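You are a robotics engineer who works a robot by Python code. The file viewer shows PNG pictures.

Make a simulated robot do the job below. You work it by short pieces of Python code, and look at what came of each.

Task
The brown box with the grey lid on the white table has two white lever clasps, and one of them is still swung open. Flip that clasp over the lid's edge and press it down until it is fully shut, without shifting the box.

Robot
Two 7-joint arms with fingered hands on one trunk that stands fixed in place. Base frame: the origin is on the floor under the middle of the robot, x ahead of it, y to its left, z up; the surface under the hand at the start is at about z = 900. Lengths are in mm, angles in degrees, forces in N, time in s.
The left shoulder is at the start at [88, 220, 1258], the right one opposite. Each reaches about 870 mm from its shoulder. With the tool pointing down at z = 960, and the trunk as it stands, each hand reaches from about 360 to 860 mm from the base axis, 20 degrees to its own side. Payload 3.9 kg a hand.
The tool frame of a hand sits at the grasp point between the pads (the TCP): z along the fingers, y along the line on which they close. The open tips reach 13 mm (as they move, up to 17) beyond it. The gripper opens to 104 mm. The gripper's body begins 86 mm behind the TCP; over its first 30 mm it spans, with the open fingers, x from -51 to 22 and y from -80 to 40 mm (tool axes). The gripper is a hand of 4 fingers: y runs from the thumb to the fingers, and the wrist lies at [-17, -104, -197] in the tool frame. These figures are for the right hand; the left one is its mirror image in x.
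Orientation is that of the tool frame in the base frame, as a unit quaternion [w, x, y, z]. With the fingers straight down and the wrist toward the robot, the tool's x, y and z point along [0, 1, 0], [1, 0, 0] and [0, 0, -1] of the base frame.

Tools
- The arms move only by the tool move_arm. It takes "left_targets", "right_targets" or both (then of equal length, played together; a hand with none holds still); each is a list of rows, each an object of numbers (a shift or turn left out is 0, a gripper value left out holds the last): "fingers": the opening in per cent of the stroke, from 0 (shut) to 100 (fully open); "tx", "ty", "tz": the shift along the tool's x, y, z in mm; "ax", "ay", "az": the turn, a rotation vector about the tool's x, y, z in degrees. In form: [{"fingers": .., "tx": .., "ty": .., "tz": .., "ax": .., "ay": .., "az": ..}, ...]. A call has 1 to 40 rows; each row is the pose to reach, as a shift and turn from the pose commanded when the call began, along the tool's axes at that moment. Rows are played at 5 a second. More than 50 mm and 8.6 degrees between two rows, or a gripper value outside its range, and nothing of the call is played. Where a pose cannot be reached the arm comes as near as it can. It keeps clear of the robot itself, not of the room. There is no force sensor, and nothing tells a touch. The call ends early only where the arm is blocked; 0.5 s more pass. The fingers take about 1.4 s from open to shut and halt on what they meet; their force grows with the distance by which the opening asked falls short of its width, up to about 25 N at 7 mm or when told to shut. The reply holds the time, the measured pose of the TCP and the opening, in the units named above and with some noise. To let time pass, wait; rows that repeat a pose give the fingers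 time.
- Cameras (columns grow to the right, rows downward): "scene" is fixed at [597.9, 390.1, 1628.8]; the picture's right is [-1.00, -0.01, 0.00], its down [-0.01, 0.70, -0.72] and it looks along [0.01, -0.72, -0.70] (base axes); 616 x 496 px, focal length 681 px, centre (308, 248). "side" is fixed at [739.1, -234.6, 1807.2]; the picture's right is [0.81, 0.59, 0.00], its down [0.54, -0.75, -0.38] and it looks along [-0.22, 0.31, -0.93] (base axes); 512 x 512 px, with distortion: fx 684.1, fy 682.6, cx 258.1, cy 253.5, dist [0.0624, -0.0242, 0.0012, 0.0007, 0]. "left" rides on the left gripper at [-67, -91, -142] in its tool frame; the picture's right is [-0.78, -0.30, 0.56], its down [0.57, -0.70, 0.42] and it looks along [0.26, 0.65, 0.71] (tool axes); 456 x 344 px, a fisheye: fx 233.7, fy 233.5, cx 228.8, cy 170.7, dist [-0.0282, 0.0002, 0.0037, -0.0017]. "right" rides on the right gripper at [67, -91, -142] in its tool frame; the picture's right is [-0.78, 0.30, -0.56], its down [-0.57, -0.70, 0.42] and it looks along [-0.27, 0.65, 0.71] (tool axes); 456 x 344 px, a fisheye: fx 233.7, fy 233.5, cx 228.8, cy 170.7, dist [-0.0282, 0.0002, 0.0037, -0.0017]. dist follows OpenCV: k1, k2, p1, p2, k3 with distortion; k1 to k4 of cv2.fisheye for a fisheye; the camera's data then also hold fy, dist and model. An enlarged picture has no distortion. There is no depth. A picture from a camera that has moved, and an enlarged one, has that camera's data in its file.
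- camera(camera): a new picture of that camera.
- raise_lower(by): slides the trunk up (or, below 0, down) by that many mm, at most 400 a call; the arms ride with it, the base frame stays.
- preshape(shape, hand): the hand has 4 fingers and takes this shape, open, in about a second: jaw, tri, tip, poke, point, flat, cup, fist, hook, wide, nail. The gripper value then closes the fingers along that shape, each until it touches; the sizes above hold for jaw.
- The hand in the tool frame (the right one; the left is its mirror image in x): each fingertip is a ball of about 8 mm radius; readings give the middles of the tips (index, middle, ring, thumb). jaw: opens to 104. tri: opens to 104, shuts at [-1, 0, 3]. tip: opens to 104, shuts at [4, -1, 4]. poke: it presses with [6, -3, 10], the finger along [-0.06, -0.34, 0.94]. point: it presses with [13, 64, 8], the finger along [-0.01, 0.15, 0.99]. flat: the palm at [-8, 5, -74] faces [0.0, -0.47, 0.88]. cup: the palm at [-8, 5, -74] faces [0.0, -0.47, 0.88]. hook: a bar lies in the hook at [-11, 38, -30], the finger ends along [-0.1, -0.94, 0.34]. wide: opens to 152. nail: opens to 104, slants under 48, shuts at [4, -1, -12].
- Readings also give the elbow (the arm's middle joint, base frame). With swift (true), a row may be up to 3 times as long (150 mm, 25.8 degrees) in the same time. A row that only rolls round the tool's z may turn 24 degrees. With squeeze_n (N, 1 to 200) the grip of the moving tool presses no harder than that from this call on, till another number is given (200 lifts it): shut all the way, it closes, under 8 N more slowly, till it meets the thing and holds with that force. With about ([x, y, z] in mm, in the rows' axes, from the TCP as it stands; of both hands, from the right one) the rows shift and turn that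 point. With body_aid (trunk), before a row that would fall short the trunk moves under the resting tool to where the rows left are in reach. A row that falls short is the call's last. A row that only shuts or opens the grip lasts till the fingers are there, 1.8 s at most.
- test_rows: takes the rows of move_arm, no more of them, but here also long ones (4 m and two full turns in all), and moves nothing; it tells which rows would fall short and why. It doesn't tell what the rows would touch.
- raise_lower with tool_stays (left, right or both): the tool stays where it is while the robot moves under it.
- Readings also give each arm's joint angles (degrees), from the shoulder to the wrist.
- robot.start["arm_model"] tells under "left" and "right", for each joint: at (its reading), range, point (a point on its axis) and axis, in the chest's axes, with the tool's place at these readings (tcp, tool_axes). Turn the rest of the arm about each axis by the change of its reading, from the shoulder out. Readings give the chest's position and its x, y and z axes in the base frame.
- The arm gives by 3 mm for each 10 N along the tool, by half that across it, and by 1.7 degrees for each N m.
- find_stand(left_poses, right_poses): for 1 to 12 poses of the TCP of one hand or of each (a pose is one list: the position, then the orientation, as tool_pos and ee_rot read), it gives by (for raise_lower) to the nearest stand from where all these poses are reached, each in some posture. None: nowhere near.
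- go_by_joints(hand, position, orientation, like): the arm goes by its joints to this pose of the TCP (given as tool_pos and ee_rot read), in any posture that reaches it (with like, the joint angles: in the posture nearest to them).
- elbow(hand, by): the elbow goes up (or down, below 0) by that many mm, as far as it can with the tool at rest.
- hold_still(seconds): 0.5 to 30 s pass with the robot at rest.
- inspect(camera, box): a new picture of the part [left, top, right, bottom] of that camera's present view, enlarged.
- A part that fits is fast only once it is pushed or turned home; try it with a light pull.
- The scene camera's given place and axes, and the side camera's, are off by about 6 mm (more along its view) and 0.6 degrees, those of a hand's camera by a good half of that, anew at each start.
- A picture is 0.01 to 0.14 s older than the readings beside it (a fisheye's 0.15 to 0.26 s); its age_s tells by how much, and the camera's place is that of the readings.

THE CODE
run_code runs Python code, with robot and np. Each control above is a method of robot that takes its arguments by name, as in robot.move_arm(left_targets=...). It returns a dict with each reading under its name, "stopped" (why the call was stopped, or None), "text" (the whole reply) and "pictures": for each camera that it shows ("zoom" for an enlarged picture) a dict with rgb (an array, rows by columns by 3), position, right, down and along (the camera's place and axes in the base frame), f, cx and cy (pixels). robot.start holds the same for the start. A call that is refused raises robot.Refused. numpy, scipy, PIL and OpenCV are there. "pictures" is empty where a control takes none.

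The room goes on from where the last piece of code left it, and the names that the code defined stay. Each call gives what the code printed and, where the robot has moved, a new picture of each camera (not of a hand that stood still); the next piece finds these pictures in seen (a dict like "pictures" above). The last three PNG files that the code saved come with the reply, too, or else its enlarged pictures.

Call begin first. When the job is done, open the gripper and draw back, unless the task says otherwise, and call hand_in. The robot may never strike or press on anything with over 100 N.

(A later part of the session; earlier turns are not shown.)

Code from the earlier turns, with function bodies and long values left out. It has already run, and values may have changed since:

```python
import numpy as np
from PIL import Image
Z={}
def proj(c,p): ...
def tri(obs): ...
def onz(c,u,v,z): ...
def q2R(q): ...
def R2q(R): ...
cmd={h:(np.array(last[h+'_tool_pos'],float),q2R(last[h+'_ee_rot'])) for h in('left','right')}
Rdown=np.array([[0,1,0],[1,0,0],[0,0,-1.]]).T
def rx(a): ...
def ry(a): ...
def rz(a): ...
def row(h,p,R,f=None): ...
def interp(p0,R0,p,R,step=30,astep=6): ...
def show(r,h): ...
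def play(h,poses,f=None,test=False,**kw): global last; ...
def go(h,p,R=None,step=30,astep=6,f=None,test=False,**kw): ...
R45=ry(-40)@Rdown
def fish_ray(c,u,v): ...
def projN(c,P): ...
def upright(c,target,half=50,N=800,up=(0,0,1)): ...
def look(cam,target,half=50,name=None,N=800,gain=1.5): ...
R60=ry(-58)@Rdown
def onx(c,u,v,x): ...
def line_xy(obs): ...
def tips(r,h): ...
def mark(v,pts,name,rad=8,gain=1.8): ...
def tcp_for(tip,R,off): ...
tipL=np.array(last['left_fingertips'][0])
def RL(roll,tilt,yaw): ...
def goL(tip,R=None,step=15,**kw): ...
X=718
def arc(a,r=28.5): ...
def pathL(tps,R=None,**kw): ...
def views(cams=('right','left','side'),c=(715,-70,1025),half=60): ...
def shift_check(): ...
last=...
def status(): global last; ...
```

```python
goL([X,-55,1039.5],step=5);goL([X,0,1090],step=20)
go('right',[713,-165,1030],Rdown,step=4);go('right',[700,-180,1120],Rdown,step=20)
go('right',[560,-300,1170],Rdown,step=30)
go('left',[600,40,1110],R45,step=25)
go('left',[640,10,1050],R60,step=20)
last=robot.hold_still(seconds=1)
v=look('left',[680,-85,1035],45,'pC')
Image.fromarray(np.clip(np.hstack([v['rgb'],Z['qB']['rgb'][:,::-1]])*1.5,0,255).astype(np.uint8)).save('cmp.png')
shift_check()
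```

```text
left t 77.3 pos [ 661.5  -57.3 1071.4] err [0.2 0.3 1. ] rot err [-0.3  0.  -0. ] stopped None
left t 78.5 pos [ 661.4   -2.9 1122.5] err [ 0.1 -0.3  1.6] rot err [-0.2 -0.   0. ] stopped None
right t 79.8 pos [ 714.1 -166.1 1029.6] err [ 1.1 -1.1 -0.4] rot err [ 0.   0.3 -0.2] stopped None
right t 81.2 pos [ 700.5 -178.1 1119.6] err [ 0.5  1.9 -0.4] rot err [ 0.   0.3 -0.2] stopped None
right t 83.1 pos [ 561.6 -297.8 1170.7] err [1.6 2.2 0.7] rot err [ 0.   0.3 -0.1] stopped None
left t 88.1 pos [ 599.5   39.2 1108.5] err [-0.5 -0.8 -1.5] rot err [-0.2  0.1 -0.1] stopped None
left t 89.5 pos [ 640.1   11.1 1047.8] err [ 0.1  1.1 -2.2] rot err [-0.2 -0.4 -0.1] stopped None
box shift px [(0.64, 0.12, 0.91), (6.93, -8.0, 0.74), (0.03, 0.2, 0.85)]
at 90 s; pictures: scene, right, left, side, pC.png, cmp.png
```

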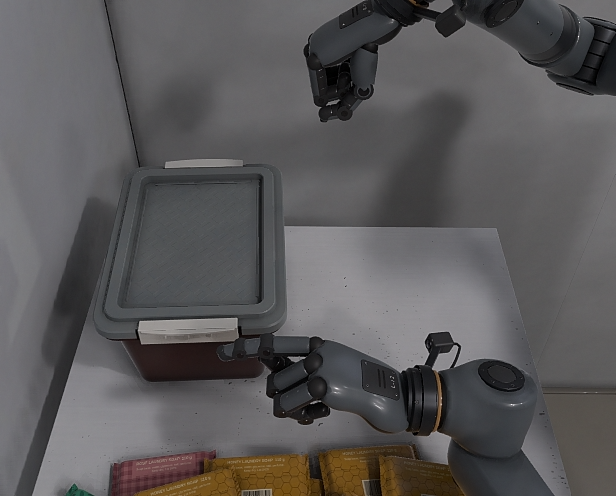

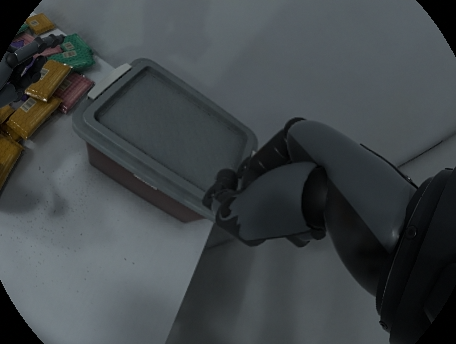

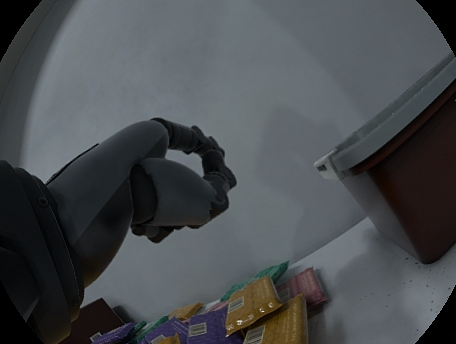

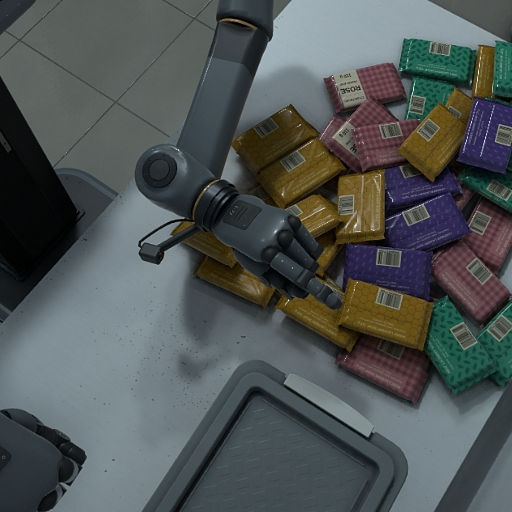

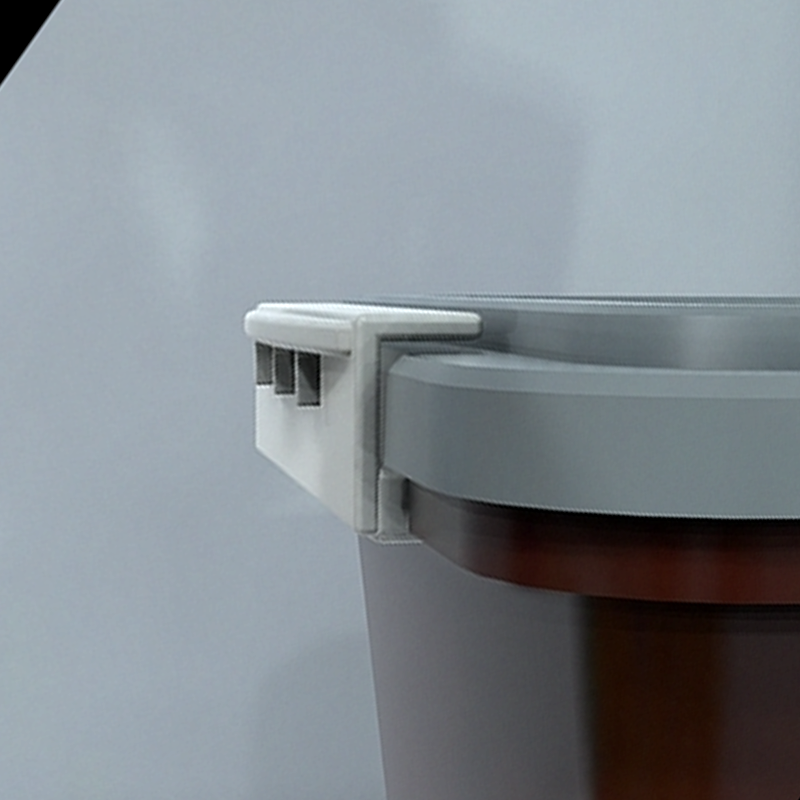

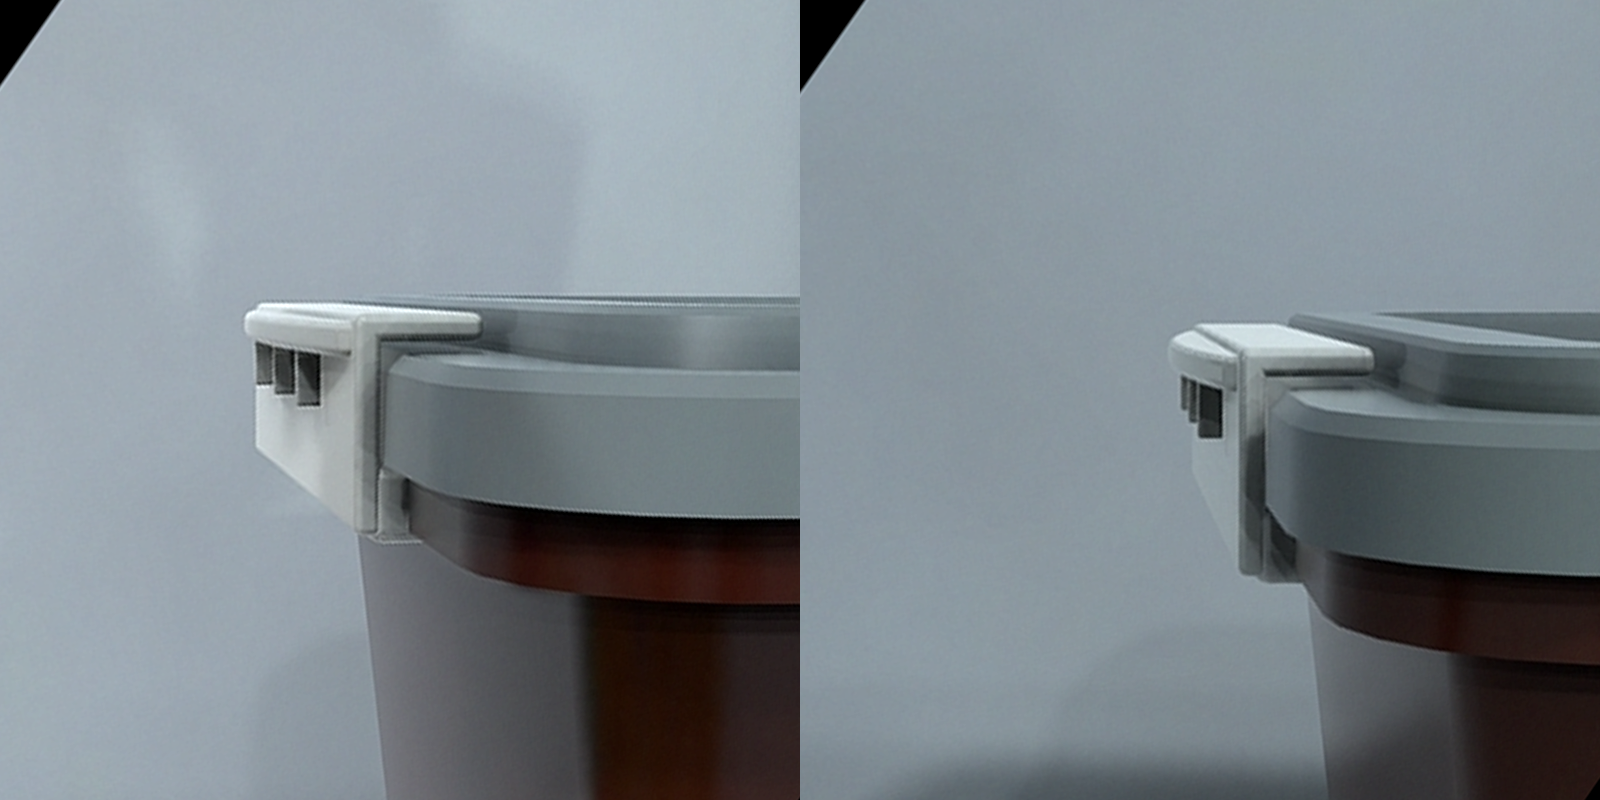

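```python
go('left',[590,50,1120],R45,step=25)
go('left',[540,116,1218],Rdown,step=30)
robot.preshape(shape='jaw',hand='left');robot.preshape(shape='jaw',hand='right')
last=robot.hold_still(seconds=2)
print(last['left_opening'],last['right_opening'])
shift_check()
a=robot.inspect(camera='scene',box=[80,140,300,400])
b=robot.inspect(camera='side',box=[240,330,420,470])
```

```text
left t 91.8 pos [ 587.7   50.  1119.9] err [-2.3  0.  -0.1] rot err [-0.2  0.1 -0.2] stopped None
left t 93.5 pos [ 540.   115.9 1218.3] err [ 0.  -0.1  0.3] rot err [-0.3 -0.  -0.2] stopped None
93.1 102.5
box shift px [(0.62, 0.07, 0.96), (0.57, -0.19, 0.98), (0.04, 0.14, 0.91)]
at 99 s; pictures: scene, right, left, side, 234_zoom.png, 236_zoom.png, 237_zoom.png
```

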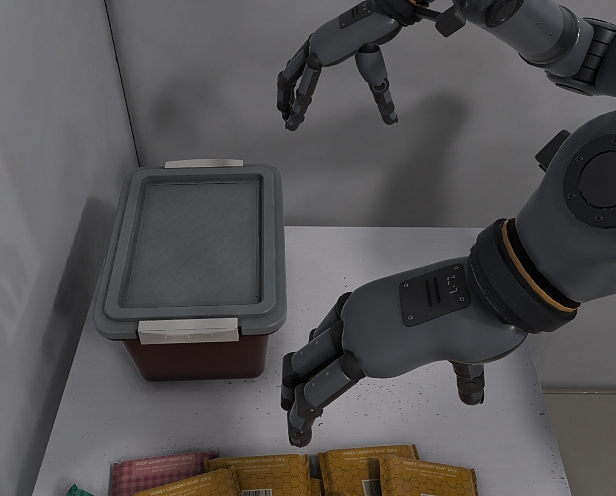

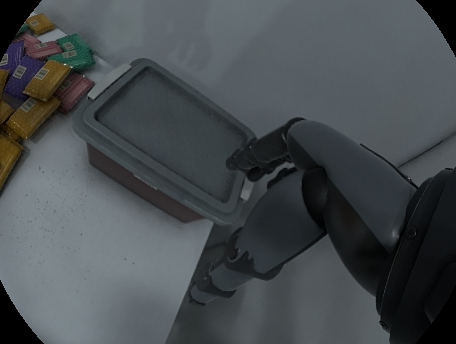

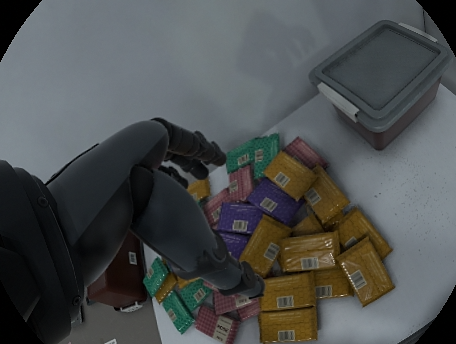

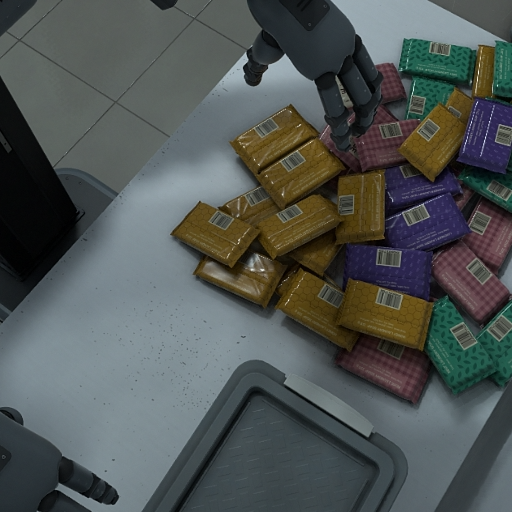

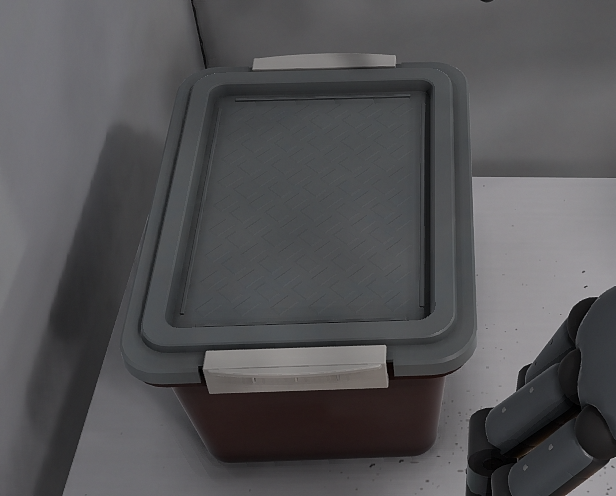

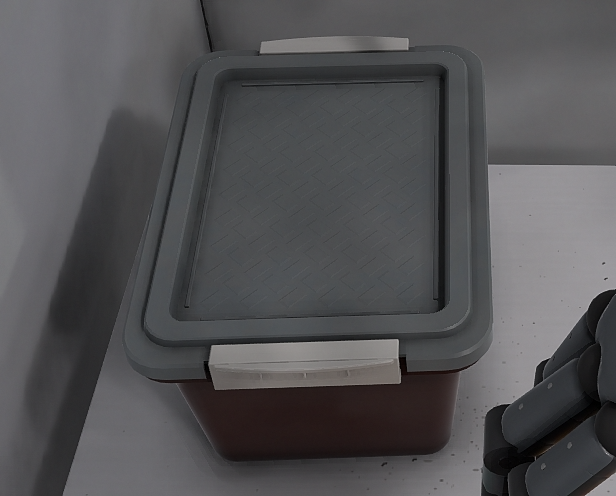

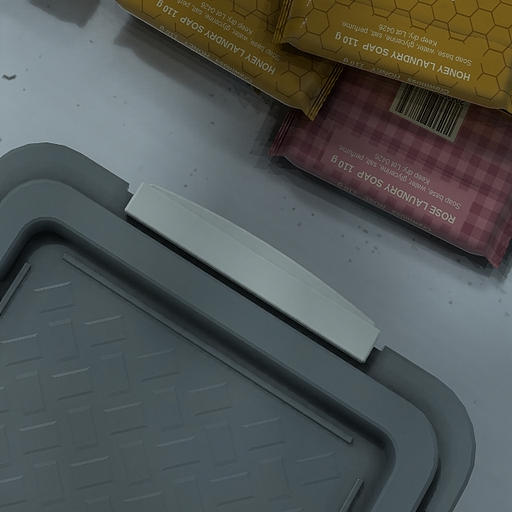

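Request:
hand_in()

```text
Handed in.
```

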